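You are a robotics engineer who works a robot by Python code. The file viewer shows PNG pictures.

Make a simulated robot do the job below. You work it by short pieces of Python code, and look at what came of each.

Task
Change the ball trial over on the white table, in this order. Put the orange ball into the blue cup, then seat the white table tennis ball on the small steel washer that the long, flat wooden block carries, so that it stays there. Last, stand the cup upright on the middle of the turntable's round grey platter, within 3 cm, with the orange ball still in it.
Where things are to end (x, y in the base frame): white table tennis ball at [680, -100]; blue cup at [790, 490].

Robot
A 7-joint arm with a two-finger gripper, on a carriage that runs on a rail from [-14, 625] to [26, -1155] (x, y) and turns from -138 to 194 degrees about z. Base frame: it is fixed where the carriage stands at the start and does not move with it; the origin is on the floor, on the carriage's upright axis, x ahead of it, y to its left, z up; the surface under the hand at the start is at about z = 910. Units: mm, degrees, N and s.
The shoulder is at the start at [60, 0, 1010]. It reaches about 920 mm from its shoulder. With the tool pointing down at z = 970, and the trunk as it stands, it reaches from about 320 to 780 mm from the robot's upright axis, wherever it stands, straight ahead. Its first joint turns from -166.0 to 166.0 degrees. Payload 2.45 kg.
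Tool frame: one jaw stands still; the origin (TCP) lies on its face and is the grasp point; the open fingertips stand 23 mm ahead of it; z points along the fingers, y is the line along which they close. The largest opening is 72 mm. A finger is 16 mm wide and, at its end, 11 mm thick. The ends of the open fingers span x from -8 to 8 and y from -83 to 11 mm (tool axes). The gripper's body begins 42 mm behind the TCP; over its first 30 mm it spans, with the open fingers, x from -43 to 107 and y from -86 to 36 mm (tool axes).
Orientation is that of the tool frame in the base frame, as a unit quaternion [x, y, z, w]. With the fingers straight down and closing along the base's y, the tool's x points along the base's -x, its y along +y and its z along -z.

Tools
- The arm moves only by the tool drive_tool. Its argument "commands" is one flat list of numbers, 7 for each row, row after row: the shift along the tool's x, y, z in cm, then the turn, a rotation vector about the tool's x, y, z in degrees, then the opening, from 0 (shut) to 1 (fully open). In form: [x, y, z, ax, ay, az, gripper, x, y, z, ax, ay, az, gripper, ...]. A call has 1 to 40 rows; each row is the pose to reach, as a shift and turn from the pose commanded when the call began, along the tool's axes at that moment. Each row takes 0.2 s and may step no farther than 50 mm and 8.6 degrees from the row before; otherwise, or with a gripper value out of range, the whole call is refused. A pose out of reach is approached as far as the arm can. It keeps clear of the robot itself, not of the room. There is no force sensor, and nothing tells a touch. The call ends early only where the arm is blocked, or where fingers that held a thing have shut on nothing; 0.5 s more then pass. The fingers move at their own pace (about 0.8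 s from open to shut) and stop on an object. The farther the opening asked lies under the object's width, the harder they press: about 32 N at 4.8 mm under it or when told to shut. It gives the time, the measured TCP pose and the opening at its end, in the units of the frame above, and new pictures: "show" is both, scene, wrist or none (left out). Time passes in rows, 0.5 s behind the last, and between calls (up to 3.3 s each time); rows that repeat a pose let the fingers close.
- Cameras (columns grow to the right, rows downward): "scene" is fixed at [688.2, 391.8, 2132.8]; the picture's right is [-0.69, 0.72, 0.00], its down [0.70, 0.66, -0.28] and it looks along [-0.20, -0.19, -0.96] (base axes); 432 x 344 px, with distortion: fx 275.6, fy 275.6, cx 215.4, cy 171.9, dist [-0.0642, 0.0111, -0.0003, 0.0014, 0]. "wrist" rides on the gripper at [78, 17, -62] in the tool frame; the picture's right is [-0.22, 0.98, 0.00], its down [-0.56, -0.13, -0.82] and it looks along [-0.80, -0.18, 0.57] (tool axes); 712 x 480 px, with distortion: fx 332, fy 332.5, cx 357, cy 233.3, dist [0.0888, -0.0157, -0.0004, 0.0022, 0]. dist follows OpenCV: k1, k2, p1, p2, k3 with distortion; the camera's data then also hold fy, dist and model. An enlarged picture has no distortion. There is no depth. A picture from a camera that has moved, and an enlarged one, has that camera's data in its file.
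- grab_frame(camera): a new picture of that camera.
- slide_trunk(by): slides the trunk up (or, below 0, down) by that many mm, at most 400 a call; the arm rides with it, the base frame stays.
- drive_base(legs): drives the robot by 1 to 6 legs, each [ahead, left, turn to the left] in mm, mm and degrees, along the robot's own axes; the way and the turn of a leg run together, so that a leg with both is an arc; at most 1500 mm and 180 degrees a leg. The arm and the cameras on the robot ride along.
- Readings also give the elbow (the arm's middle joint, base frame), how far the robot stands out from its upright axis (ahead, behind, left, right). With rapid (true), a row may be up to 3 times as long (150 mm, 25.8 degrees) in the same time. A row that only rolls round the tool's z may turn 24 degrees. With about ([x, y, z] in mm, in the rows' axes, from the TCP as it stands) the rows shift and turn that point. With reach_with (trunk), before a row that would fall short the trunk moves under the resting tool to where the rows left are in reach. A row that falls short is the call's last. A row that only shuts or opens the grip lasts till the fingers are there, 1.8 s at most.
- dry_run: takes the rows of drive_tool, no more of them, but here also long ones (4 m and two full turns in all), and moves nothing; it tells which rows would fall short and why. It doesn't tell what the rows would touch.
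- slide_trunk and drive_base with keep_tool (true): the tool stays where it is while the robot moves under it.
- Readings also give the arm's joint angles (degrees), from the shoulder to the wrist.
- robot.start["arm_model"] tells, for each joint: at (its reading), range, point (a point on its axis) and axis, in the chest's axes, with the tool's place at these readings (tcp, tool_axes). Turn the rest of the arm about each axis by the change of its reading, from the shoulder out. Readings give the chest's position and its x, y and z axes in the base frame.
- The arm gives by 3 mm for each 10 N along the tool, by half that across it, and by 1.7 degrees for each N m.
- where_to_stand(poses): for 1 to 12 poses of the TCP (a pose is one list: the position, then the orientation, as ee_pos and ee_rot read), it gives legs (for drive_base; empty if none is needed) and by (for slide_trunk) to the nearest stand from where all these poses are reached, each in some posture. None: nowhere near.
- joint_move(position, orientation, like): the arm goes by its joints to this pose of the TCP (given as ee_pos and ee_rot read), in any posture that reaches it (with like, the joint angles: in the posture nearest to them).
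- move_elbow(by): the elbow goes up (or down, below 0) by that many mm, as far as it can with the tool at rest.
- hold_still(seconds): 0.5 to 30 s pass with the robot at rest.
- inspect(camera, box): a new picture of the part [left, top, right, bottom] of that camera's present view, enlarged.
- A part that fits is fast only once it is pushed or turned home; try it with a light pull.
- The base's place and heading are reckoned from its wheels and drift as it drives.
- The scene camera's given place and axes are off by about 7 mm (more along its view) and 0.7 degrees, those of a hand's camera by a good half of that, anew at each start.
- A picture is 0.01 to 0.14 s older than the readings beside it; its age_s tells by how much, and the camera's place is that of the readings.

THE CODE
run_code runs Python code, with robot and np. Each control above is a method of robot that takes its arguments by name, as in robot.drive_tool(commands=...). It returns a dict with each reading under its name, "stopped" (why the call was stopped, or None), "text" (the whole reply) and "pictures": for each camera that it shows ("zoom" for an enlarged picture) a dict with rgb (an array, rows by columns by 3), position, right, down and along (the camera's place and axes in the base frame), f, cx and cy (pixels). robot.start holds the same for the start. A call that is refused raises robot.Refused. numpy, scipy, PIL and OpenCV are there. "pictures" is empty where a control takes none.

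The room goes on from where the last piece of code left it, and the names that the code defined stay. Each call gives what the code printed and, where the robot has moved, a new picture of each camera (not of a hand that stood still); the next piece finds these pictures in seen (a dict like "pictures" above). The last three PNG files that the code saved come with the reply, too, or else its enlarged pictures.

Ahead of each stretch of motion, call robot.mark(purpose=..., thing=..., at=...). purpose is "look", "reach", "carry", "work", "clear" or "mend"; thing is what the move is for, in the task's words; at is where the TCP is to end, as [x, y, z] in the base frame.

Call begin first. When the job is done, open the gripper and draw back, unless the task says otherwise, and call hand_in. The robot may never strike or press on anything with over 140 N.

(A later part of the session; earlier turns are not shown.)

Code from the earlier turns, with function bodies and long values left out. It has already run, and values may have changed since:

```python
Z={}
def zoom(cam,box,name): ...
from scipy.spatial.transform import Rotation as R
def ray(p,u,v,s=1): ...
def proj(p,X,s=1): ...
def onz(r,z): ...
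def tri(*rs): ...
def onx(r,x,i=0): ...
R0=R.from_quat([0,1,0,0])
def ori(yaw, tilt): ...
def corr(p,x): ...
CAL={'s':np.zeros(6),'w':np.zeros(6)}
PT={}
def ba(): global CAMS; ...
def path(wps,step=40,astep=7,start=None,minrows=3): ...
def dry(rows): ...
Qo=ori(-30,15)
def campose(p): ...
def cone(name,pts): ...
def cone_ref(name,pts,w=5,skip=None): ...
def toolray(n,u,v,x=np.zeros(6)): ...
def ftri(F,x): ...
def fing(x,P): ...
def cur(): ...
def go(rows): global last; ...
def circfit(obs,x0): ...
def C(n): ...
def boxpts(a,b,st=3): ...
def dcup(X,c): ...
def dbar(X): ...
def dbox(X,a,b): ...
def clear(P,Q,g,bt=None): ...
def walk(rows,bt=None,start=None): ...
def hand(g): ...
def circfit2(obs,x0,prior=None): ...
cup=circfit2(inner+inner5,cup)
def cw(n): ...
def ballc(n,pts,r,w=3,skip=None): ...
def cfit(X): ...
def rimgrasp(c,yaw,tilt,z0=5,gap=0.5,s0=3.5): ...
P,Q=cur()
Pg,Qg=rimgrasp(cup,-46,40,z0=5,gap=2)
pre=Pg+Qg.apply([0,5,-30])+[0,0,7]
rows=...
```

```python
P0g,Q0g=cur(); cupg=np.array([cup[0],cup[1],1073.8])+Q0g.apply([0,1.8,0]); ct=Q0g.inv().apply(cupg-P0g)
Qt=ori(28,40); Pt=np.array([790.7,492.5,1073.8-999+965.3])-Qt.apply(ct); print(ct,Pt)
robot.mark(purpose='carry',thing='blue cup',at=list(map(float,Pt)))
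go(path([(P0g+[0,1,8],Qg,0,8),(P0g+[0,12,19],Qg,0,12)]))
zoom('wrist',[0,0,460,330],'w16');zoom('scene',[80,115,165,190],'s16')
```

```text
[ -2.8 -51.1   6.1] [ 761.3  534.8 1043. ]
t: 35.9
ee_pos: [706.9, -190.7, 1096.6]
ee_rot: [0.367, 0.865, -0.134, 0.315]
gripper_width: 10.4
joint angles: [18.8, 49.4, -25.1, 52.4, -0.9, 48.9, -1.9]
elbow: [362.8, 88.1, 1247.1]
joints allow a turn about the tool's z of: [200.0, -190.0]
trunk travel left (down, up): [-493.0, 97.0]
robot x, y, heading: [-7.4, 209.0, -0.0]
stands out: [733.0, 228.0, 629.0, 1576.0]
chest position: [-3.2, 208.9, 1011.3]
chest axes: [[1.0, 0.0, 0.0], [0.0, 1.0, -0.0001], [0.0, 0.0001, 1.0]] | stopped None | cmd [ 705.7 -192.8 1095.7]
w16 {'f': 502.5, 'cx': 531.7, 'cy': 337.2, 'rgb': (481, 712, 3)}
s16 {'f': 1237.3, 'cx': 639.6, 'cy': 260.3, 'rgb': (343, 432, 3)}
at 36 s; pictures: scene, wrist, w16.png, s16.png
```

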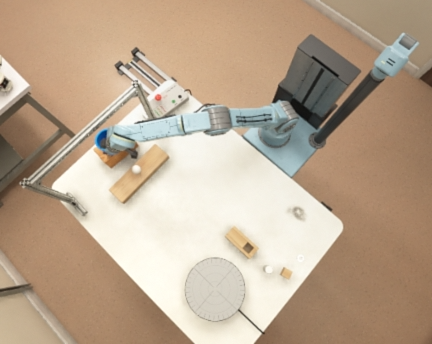

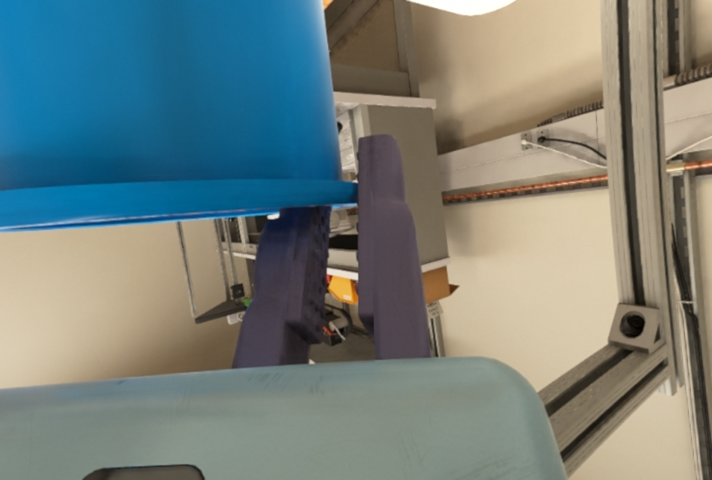

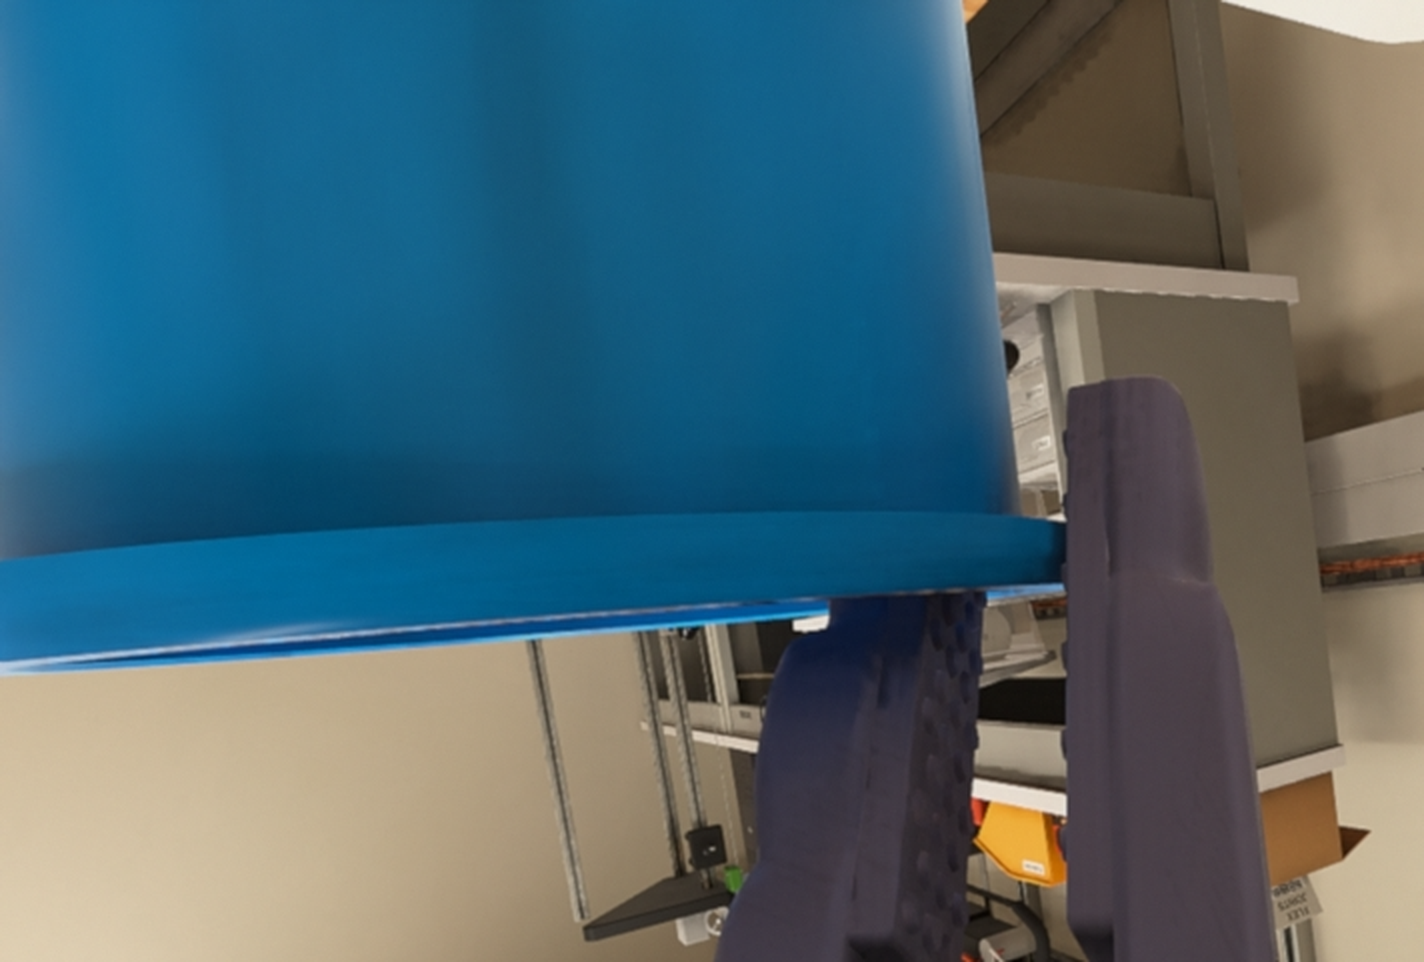

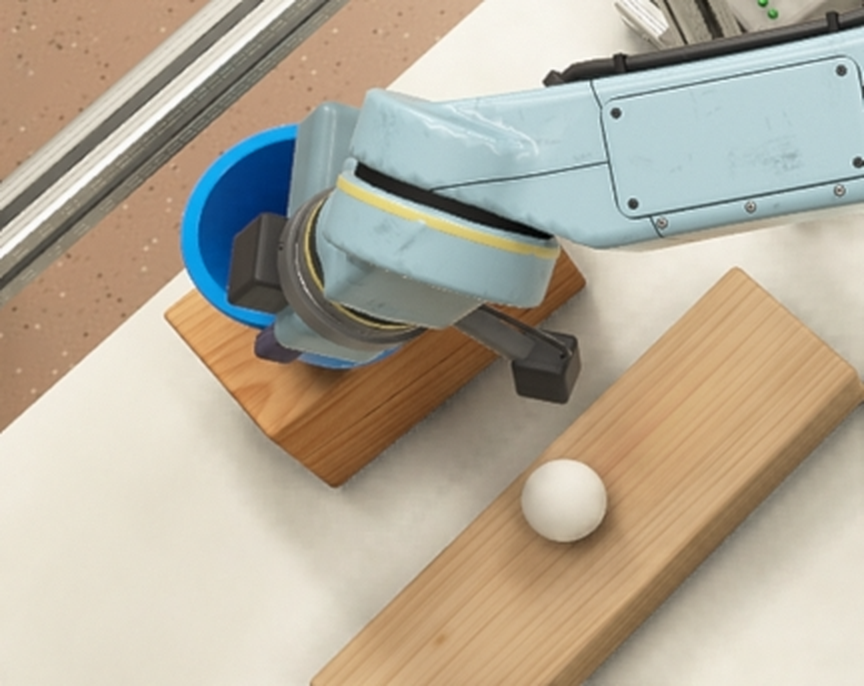

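```python
def orr(yaw,tilt,roll): return R.from_euler('z',yaw,degrees=True)*R.from_euler('x',roll,degrees=True)*R.from_euler('y',-tilt,degrees=True)*R0
rows=path([([707,-135,1119],orr(-43,40,-1),0,25),([714,-30,1128],orr(-32,40,-2),0,36),([736,230,1112],orr(-4,40,-3),0,40),(Pt+[-4,-45,42],orr(24,40,-3),0,38),(Pt+[0,0,20],orr(28,40,-3),0,22)])
walk(rows[:7]); t=robot.dry_run(commands=[float(v) for v in rows.ravel()])['text'];print(len(rows),t)
if 'every row' in t:
    go(rows)
    zoom('wrist',[0,0,460,330],'w17');zoom('scene',[178,250,252,326],'s17');zoom('wrist',[300,0,712,200],'w17b');print(campose(Z['w17'])[0])
```

```text
[ 705.8 -187.  1099.6] {'fix': 14, 'mov': 5, 'body': 47, 'cam': 65, 'bar_hand': 36, 'bar_wrist': 50, 'tall': 78, 'reach': 688}
[ 706.  -173.7 1106.8] {'fix': 27, 'mov': 18, 'body': 56, 'cam': 79, 'bar_hand': 43, 'bar_wrist': 63, 'tall': 86, 'reach': 684}
[ 706.6 -150.5 1115.5] {'fix': 50, 'mov': 41, 'body': 70, 'cam': 102, 'bar_hand': 41, 'bar_wrist': 85, 'tall': 100, 'reach': 677}
[ 707.5 -123.4 1120.8] {'fix': 75, 'mov': 66, 'body': 85, 'cam': 128, 'bar_hand': 56, 'bar_wrist': 110, 'tall': 117, 'reach': 669}
[ 709.5  -90.3 1124.8] {'fix': 107, 'mov': 98, 'body': 103, 'cam': 157, 'bar_hand': 78, 'bar_wrist': 139, 'tall': 141, 'reach': 658}
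[ 712.2  -53.7 1127.4] {'fix': 143, 'mov': 133, 'body': 124, 'cam': 188, 'bar_hand': 105, 'bar_wrist': 170, 'tall': 169, 'reach': 648}
[ 714.9  -17.2 1127.9] {'fix': 179, 'mov': 169, 'body': 148, 'cam': 219, 'bar_hand': 134, 'bar_wrist': 200, 'tall': 199, 'reach': 638}
24 every row is in reach
t: 41.2
ee_pos: [761.8, 535.1, 1063.5]
ee_rot: [-0.236, 0.91, 0.061, 0.337]
gripper_width: 10.4
joint angles: [-26.0, 50.3, -2.7, 53.1, -7.8, 42.5, -16.8]
elbow: [357.2, 354.8, 1240.4]
joints allow a turn about the tool's z of: [220.0, -180.0]
trunk travel left (down, up): [-493.0, 97.0]
robot x, y, heading: [-7.4, 209.0, -0.0]
stands out: [794.0, 228.0, 629.0, 1576.0]
chest position: [-3.3, 208.7, 1011.6]
chest axes: [[1.0, 0.0, 0.0], [0.0, 1.0, 0.0], [0.0, 0.0, 1.0]] | stopped None | cmd [ 761.3  534.8 1063. ]
w17 {'f': 502.5, 'cx': 531.7, 'cy': 337.2, 'rgb': (481, 712, 3)}
s17 {'f': 1197.2, 'cx': 218.3, 'cy': -341.3, 'rgb': (343, 432, 3)}
w17b {'f': 612.7, 'cx': 104.8, 'cy': 440.0, 'rgb': (481, 712, 3)}
[ 760.7  536.4 1063.3]
at 41 s; pictures: scene, wrist, w17.png, s17.png, w17b.png
```

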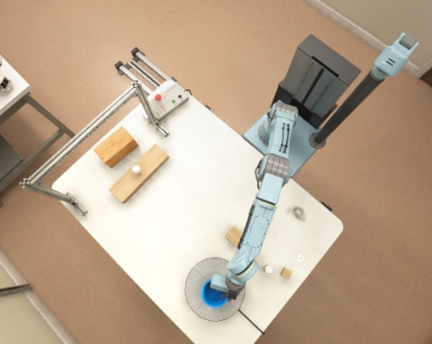

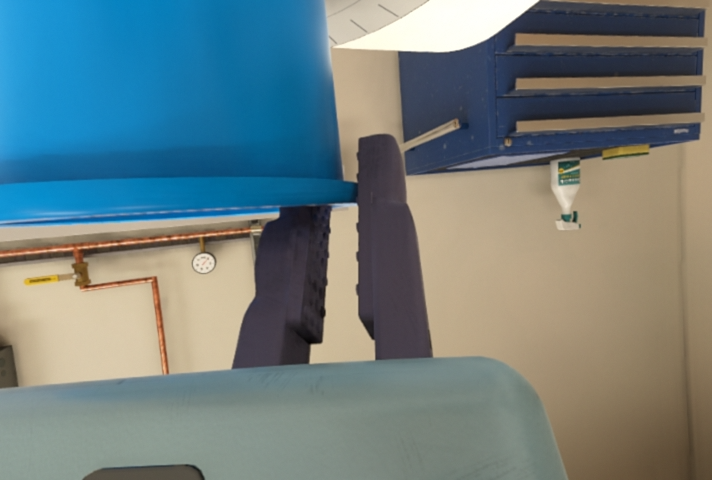

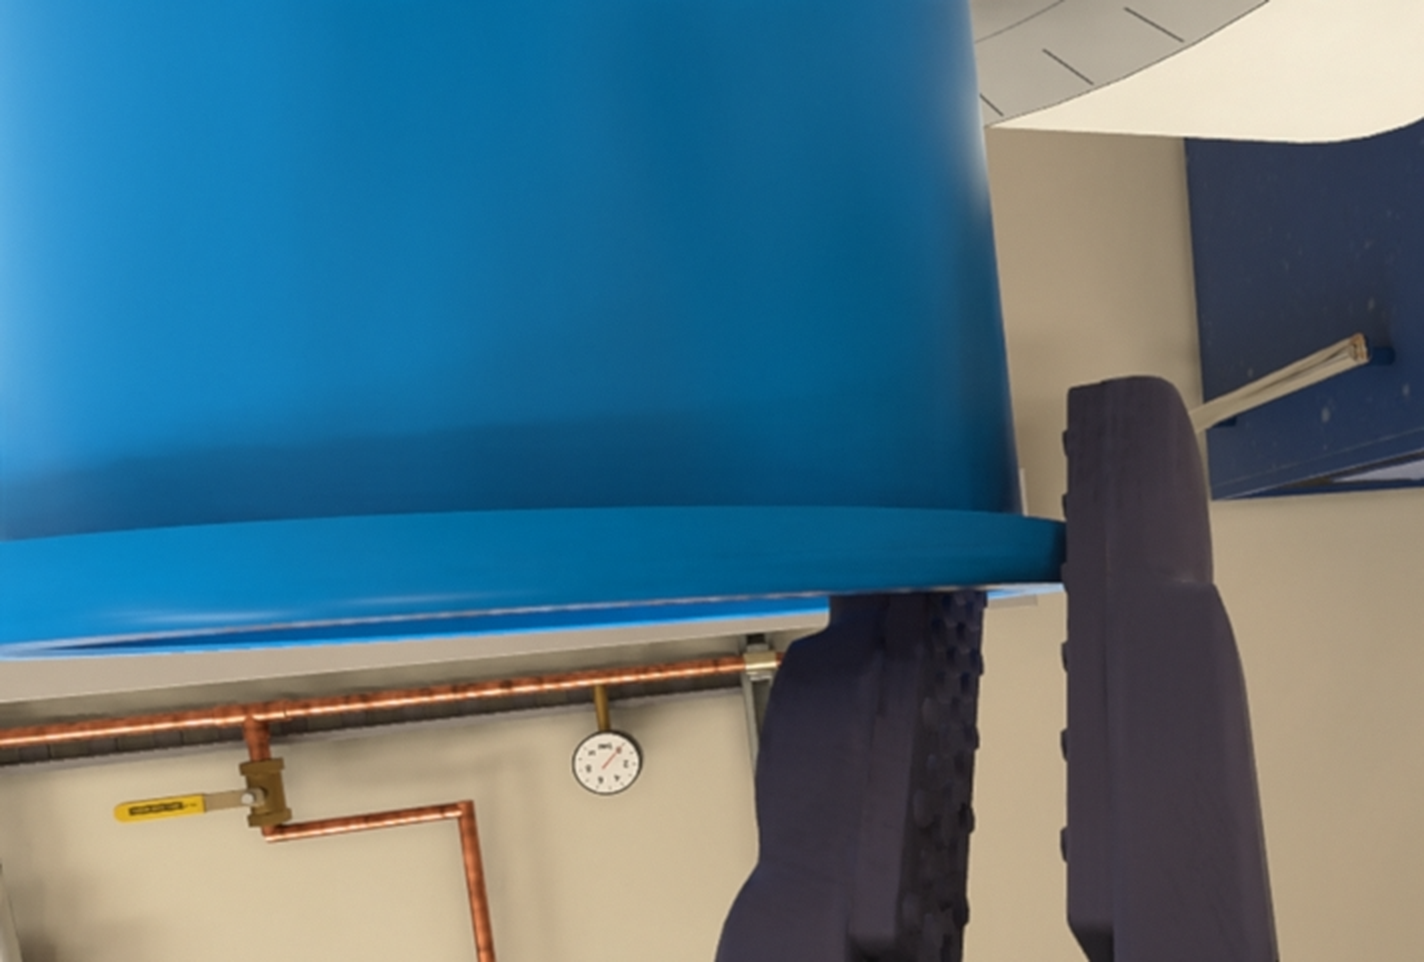

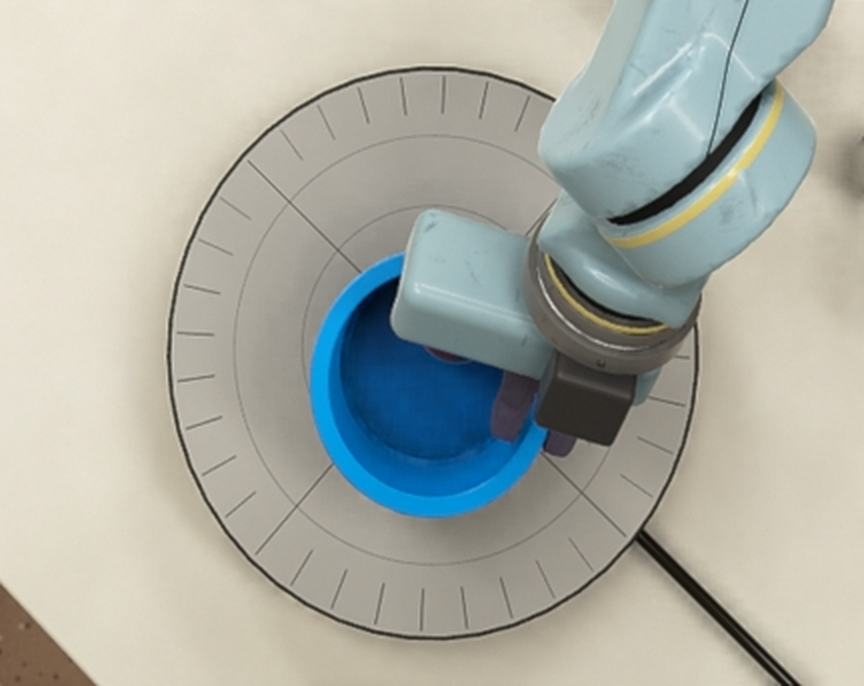

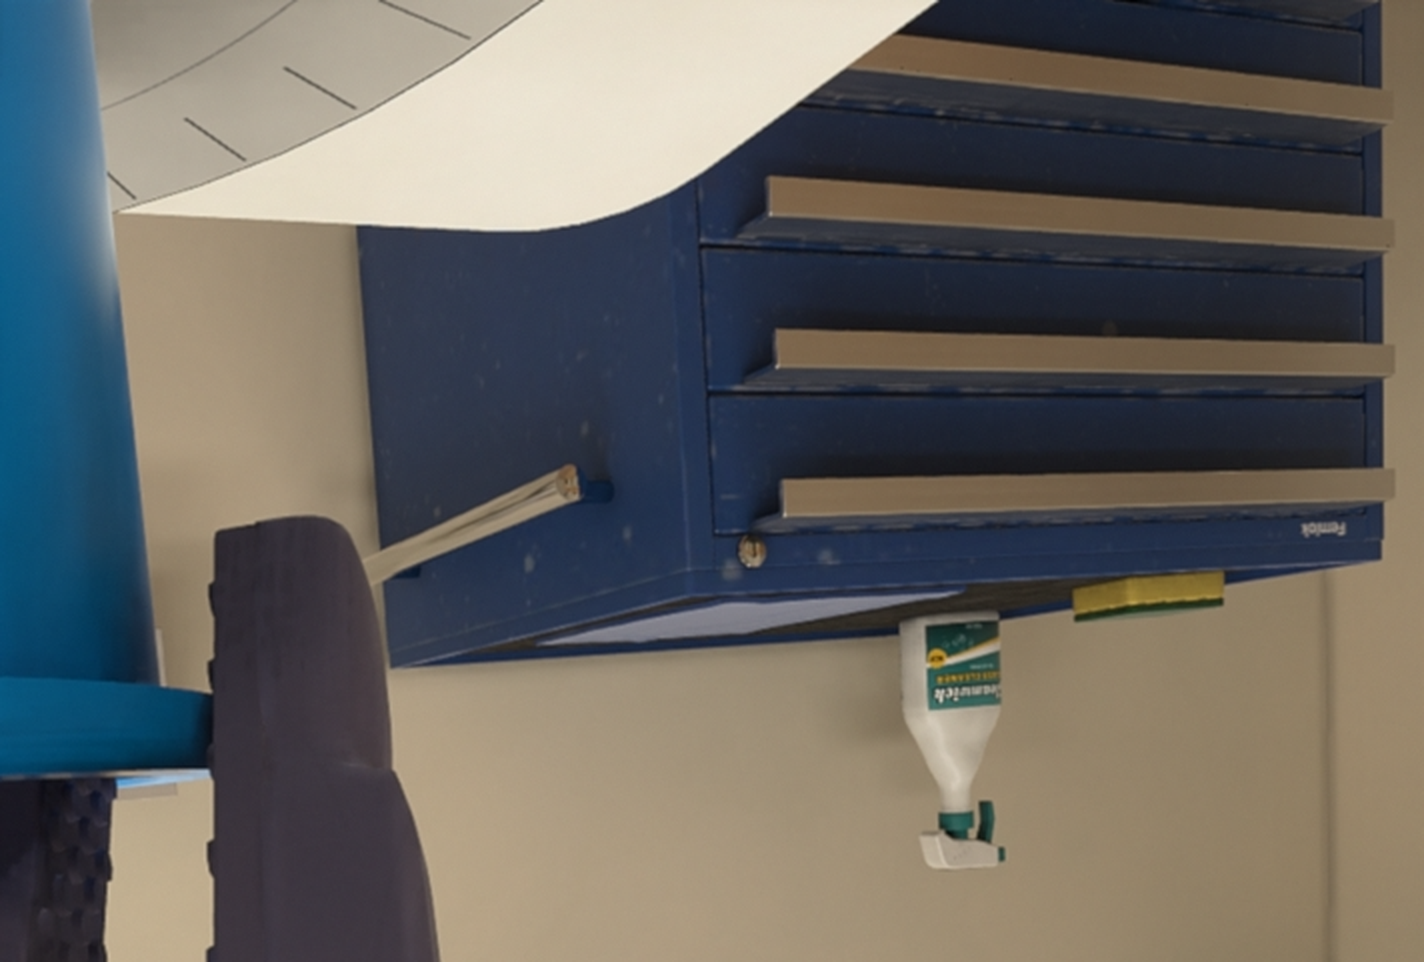

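```python
for z in (962,965,968):
    X=np.array([onz(ray(cw('w17b'),*uv,2),z) for uv in [(470,38),(355,108),(245,160),(135,198)]]); d=X[:,:2]-PT['tt'][:2]
    print(z,np.linalg.norm(d,axis=1),np.degrees(np.arctan2(d[:,1],d[:,0])),np.linalg.norm(X[0]-X[3]).round(2),(2*115.6*np.sin(np.radians(15))).round(2))
cs=corr(Z['s17'],CAL['s'])
print(cfit(np.array([onz(ray(cs,*uv,2),1058) for uv in [(310,385),(430,517),(404,253),(345,476),(520,478),(340,296)]])),onz(ray(cs,433,345,2),965.4))
```

```text
962 [120.5 120.7 121.1 121.1] [70.4 60.4 50.4 40.5] 62.36 59.84
965 [116.  115.7 115.5 115.1] [72.2 62.  51.9 41.8] 60.46 59.84
968 [111.7 110.8 110.  109. ] [74.  63.8 53.6 43.3] 58.56 59.84
(array([792.6, 494.3]), np.float64(50.96679823635339)) [791.2 492.8 965.4]
at 41 s; pictures: none, as the robot has not moved
```

```python
Qp=orr(28,40,-3)
go(path([(Pt+[-1,-1.5,7],Qp,0,9),(Pt+[-1,-1.5,-0.5],Qp,0,5)]))
zoom('wrist',[0,0,460,330],'w18');print(campose(Z['w18'])[0])
```

```text
t: 42.3
ee_pos: [760.5, 535.3, 1042.7]
ee_rot: [-0.238, 0.91, 0.055, 0.336]
gripper_width: 10.4
joint angles: [-26.2, 50.6, -2.9, 56.0, -7.5, 39.1, -15.8]
elbow: [358.2, 355.2, 1238.3]
joints allow a turn about the tool's z of: [220.0, -180.0]
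trunk travel left (down, up): [-493.0, 97.0]
robot x, y, heading: [-7.4, 209.0, -0.0]
stands out: [792.0, 228.0, 629.0, 1576.0]
chest position: [-3.3, 208.9, 1011.6]
chest axes: [[1.0, 0.0001, 0.0], [-0.0001, 1.0, -0.0001], [0.0, 0.0001, 1.0]] | stopped None | cmd [ 760.3  533.3 1042.5]
w18 {'f': 502.5, 'cx': 531.7, 'cy': 337.2, 'rgb': (481, 712, 3)}
[ 759.9  534.7 1043.1]
at 42 s; pictures: scene, wrist, w18.png
```

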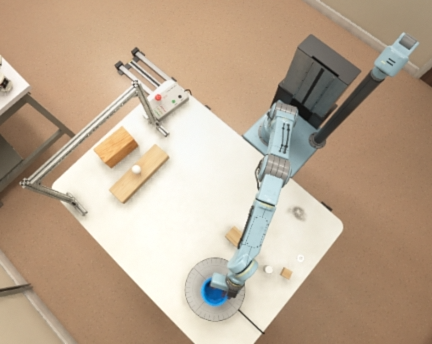

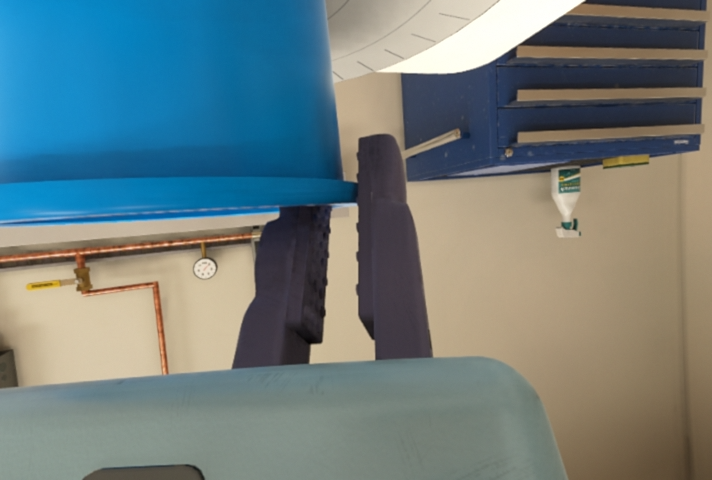

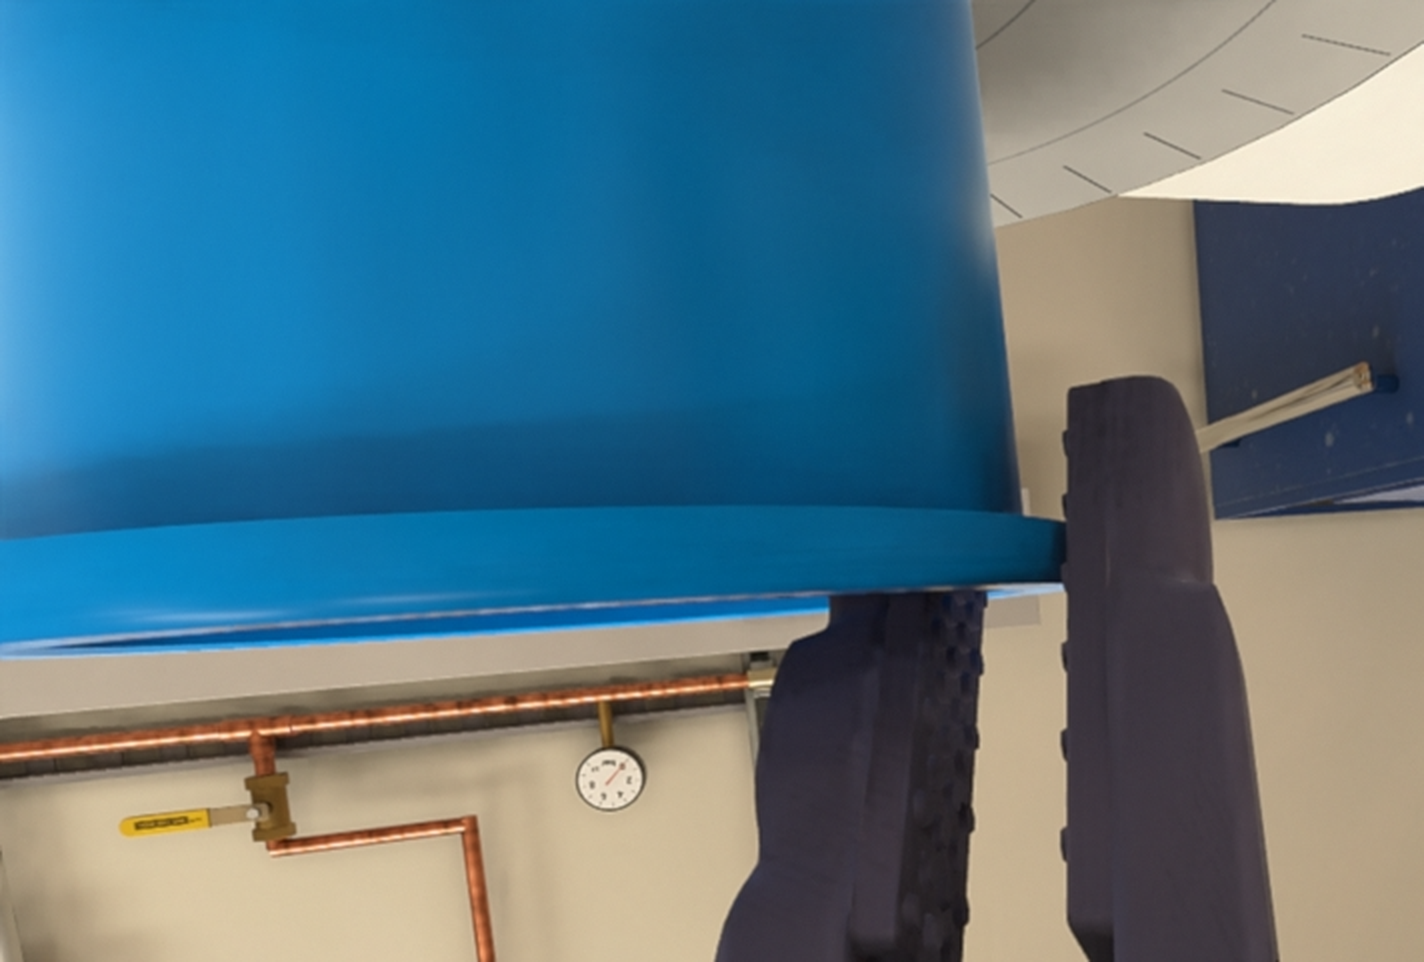

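```python
for z in (962,964,966):
    X=np.array([onz(ray(cw('w18'),*uv,2),z) for uv in [(1390,54),(1293,113),(1201,158),(1111,192),(1022,217)]]); d=X[:,:2]-PT['tt'][:2]
    print(z,np.linalg.norm(d,axis=1),np.linalg.norm(X[0]-X[4]).round(2),(2*115.6*np.sin(np.radians(20))).round(2))
P,Q=cur();go(path([(P+[0,0,-2],Qp,0,4)],minrows=2))
zoom('wrist',[0,0,460,330],'w19')
```

```text
962 [119.5 119.6 120.1 120.4 120.5] 81.62 79.08
964 [116.3 115.9 115.9 115.7 115.4] 79.54 79.08
966 [113.2 112.3 111.7 111.1 110.3] 77.47 79.08
t: 43.2
ee_pos: [759.6, 532.9, 1043.6]
ee_rot: [-0.239, 0.909, 0.053, 0.336]
gripper_width: 10.4
joint angles: [-26.3, 50.6, -3.1, 56.1, -7.6, 39.1, -15.8]
elbow: [360.8, 355.4, 1237.6]
joints allow a turn about the tool's z of: [230.0, -180.0]
trunk travel left (down, up): [-493.0, 97.0]
robot x, y, heading: [-7.4, 209.0, -0.0]
stands out: [792.0, 228.0, 629.0, 1576.0]
chest position: [-3.5, 208.7, 1011.6]
chest axes: [[1.0, 0.0, 0.0003], [0.0, 1.0, 0.0001], [-0.0003, -0.0001, 1.0]] | stopped None | cmd [ 760.3  533.3 1040.5]
w19 {'f': 502.5, 'cx': 531.7, 'cy': 337.2, 'rgb': (481, 712, 3)}
at 43 s; pictures: scene, wrist, w19.png
```

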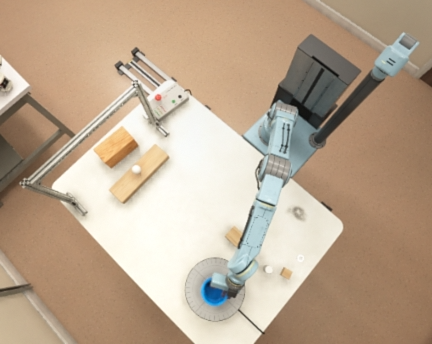

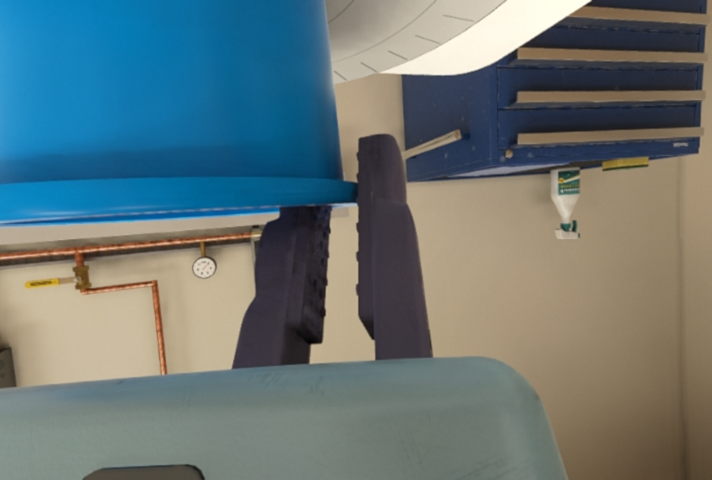

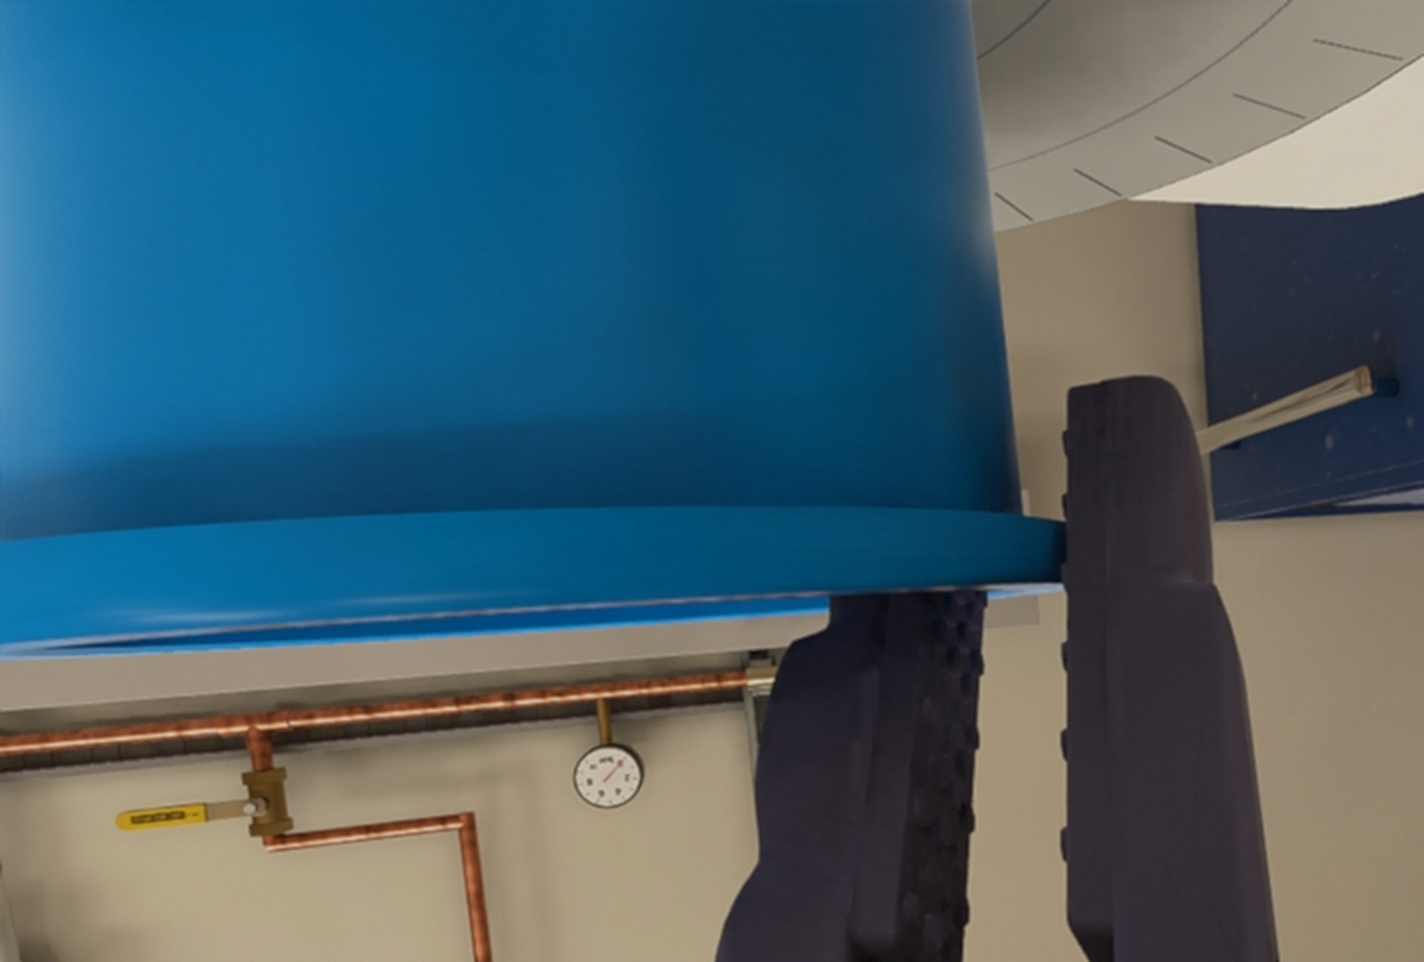

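```python
P,Q=cur()
end=P+Q.apply([0,6,-130])+[0,0,25]
robot.mark(purpose='clear',thing='blue cup',at=list(map(float,end)))
go([[0,0,0,0,0,0,17/72],[0,0.2,0,0,0,0,25/72],[0,0.5,-0.1,0,0,0,28/72]])
zoom('wrist',[0,0,460,330],'w20');zoom('scene',[178,250,252,326],'s20')
```

```text
t: 44.4
ee_pos: [756.8, 537.4, 1040.0]
ee_rot: [-0.236, 0.91, 0.056, 0.337]
gripper_width: 28.8
joint angles: [-26.5, 50.4, -2.8, 57.1, -7.1, 37.8, -15.2]
elbow: [357.8, 354.3, 1237.4]
joints allow a turn about the tool's z of: [220.0, -180.0]
trunk travel left (down, up): [-493.0, 97.0]
robot x, y, heading: [-7.4, 209.0, -0.0]
stands out: [798.0, 228.0, 629.0, 1576.0]
chest position: [-3.3, 208.8, 1011.6]
chest axes: [[1.0, 0.0, 0.0001], [0.0, 1.0, 0.0], [-0.0001, 0.0, 1.0]] | stopped None | cmd [ 757.4  537.4 1041. ]
w20 {'f': 502.5, 'cx': 531.7, 'cy': 337.2, 'rgb': (481, 712, 3)}
s20 {'f': 1197.2, 'cx': 218.3, 'cy': -341.3, 'rgb': (343, 432, 3)}
at 44 s; pictures: scene, wrist, w20.png, s20.png
```

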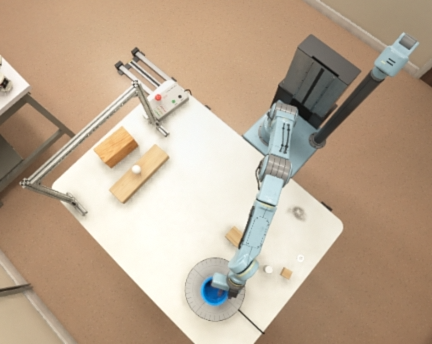

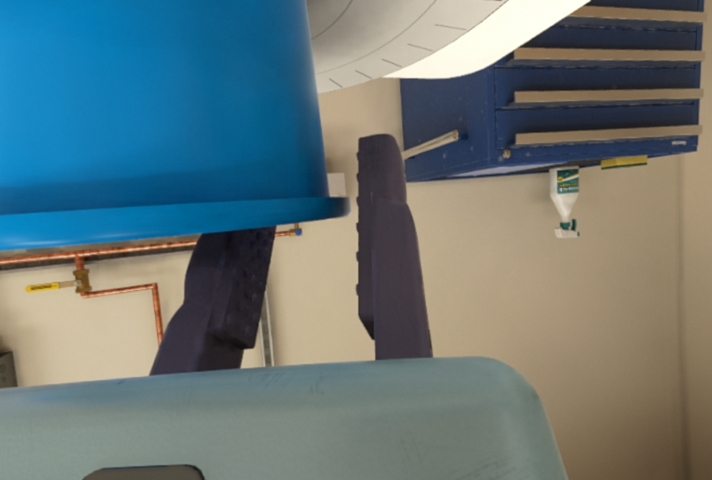

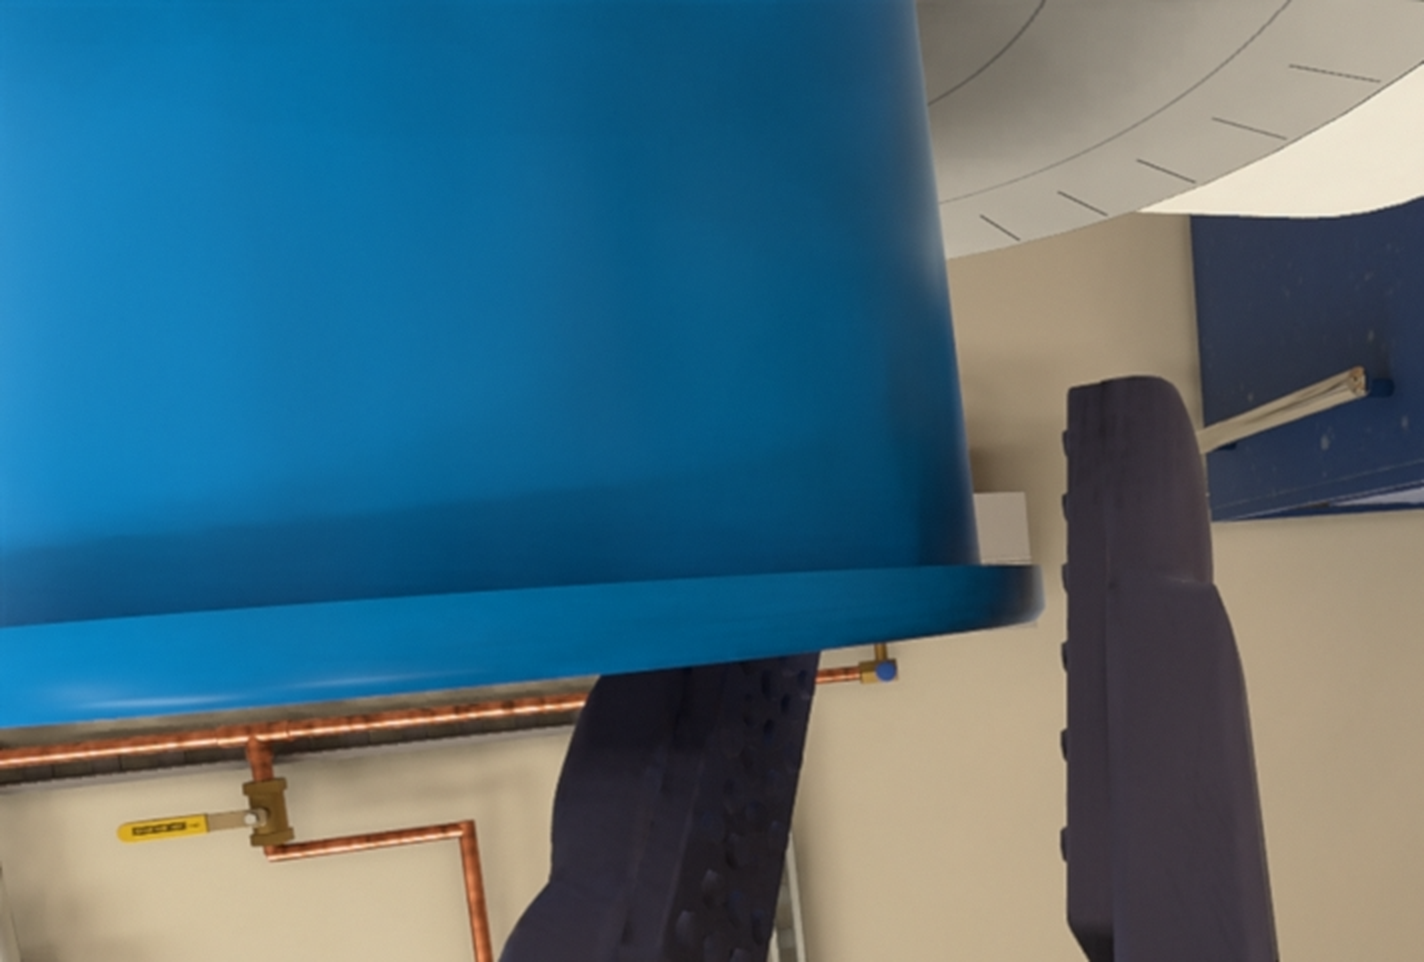

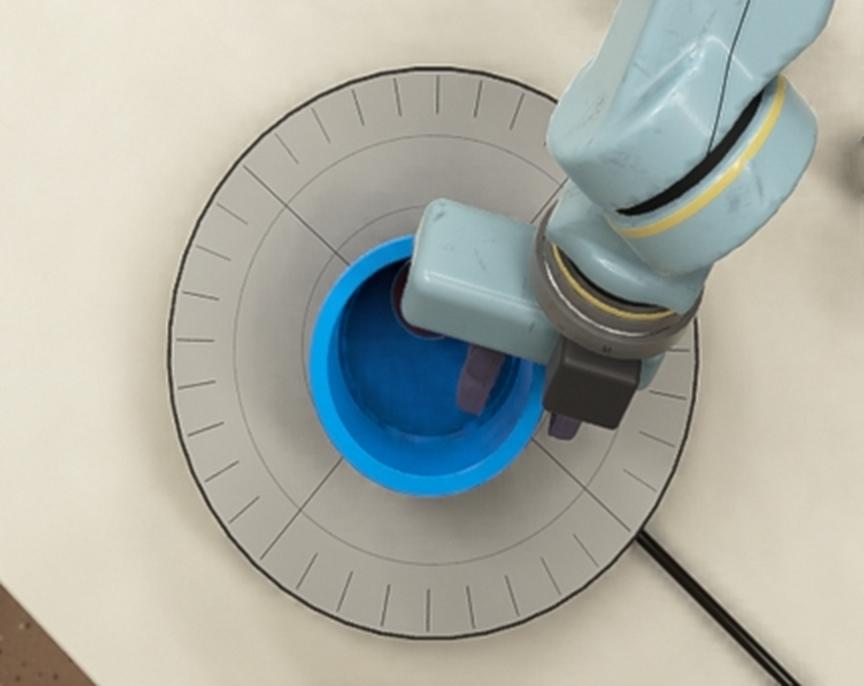

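```python
P,Q=cur()
go(path([(P+Q.apply([0,0,-25])+[0,0,22],Q,28,20),(P+Q.apply([0,0,-50])+[0,0,25],Q,30,30),(end,Q,72,35)]))
zoom('scene',[178,250,252,326],'s21');zoom('scene',[88,120,176,210],'s21b');zoom('scene',[215,195,325,295],'s21c')
```

```text
t: 46.5
ee_pos: [679.6, 504.9, 1163.0]
ee_rot: [-0.235, 0.91, 0.056, 0.337]
gripper_width: 71.8
joint angles: [-27.7, 32.4, -3.7, 69.8, -9.5, 44.1, -16.3]
elbow: [276.5, 325.1, 1333.3]
joints allow a turn about the tool's z of: [240.0, -180.0]
trunk travel left (down, up): [-493.0, 97.0]
robot x, y, heading: [-7.4, 209.0, -0.0]
stands out: [741.0, 228.0, 629.0, 1576.0]
chest position: [-3.2, 208.8, 1011.6]
chest axes: [[1.0, 0.0, 0.0], [0.0, 1.0, 0.0], [0.0, 0.0, 1.0]] | stopped None | cmd [ 681.3  503.9 1164.6]
s21 {'f': 1197.2, 'cx': 218.3, 'cy': -341.3, 'rgb': (343, 432, 3)}
s21b {'f': 1033.2, 'cx': 533.1, 'cy': 197.8, 'rgb': (343, 432, 3)}
s21c {'f': 920.1, 'cx': 30.0, 'cy': -77.3, 'rgb': (343, 432, 3)}
at 46 s; pictures: scene, wrist, s21.png, s21b.png, s21c.png
```

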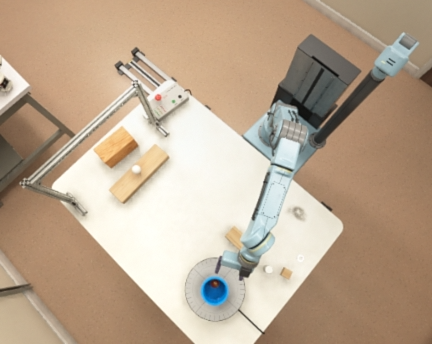

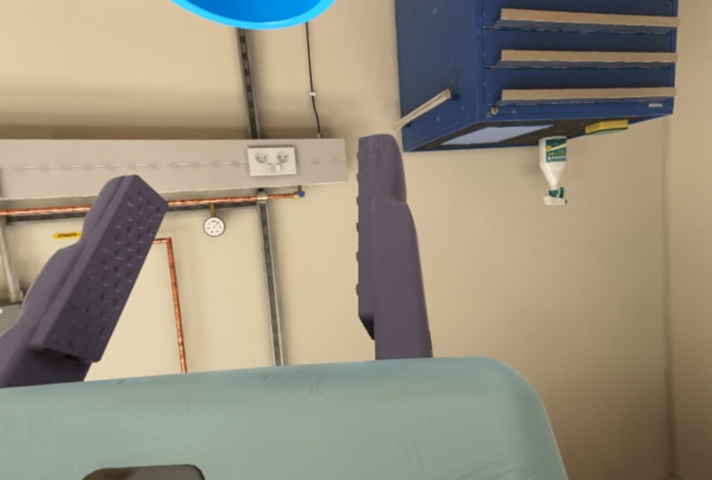

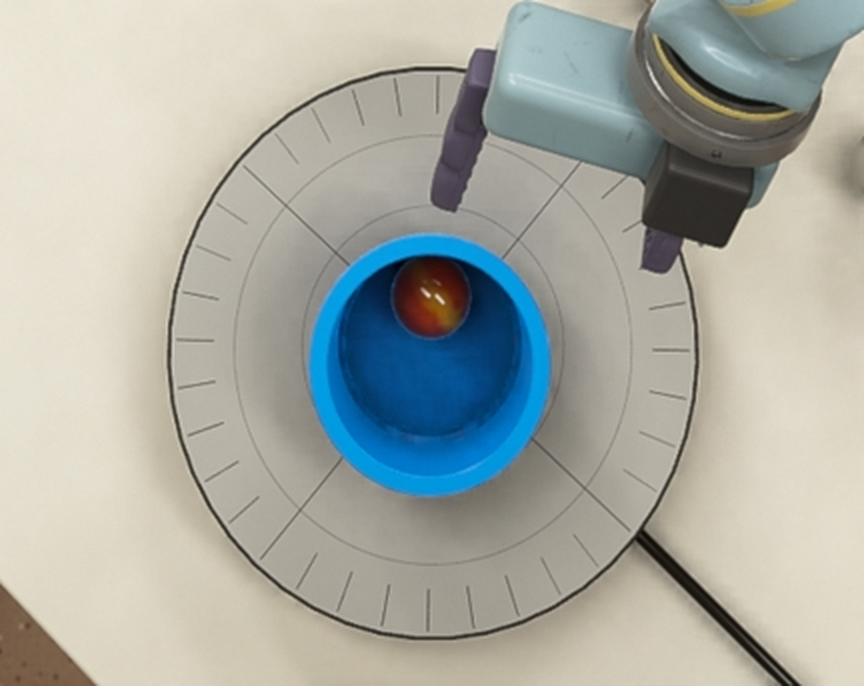

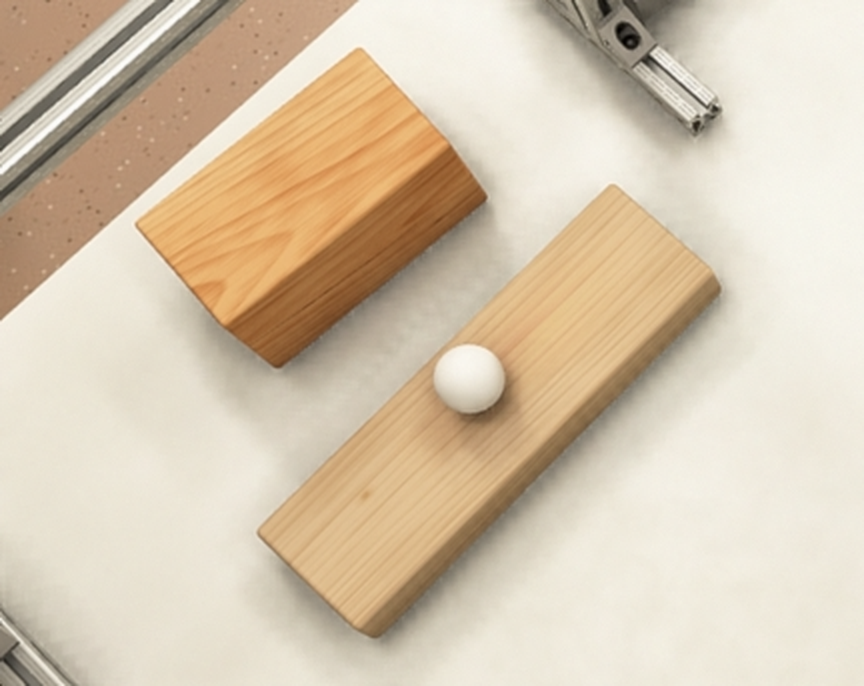

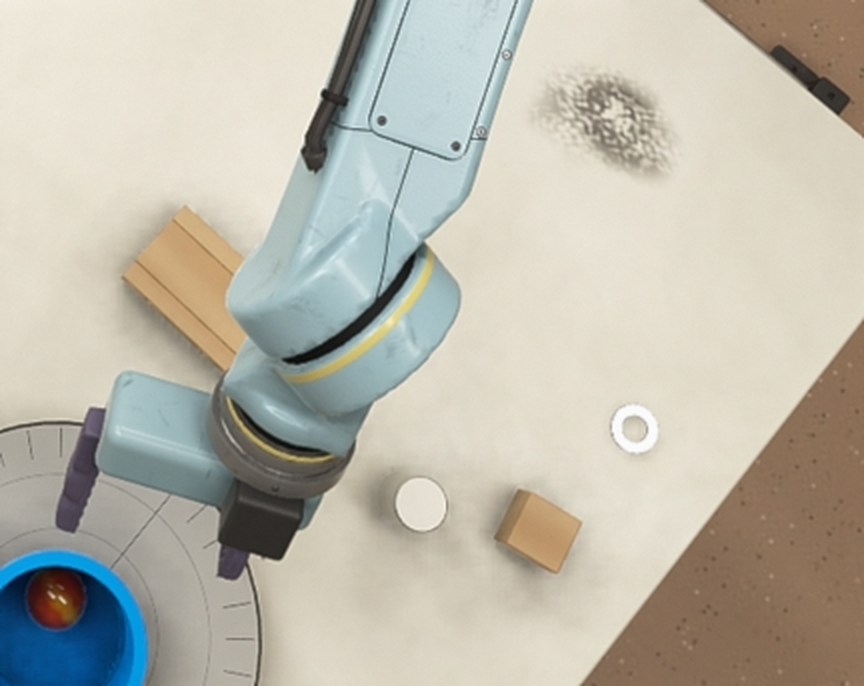

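```python
cs=corr(Z['s21'],CAL['s'])
print('cup',cfit(np.array([onz(ray(cs,*uv,2),1039) for uv in [(309,365),(551,365),(430,234),(430,496)]])),'platter',PT['tt'])
print('white',onz(ray(corr(Z['s21b'],CAL['s']),469,379,2),969.7),'washer',onz(ray(corr(Z['s7'],CAL['s']),598,609,2),950.4))
```

```text
cup (array([790.5, 490.2]), np.float64(50.97829640371707)) platter [791.  492.8 965.4]
white [677.9 -97.3 969.7] washer [677.9 -97.  950.4]
at 46 s; pictures: none, as the robot has not moved
```

Request:
hand_in()

```text
Handed in.
```

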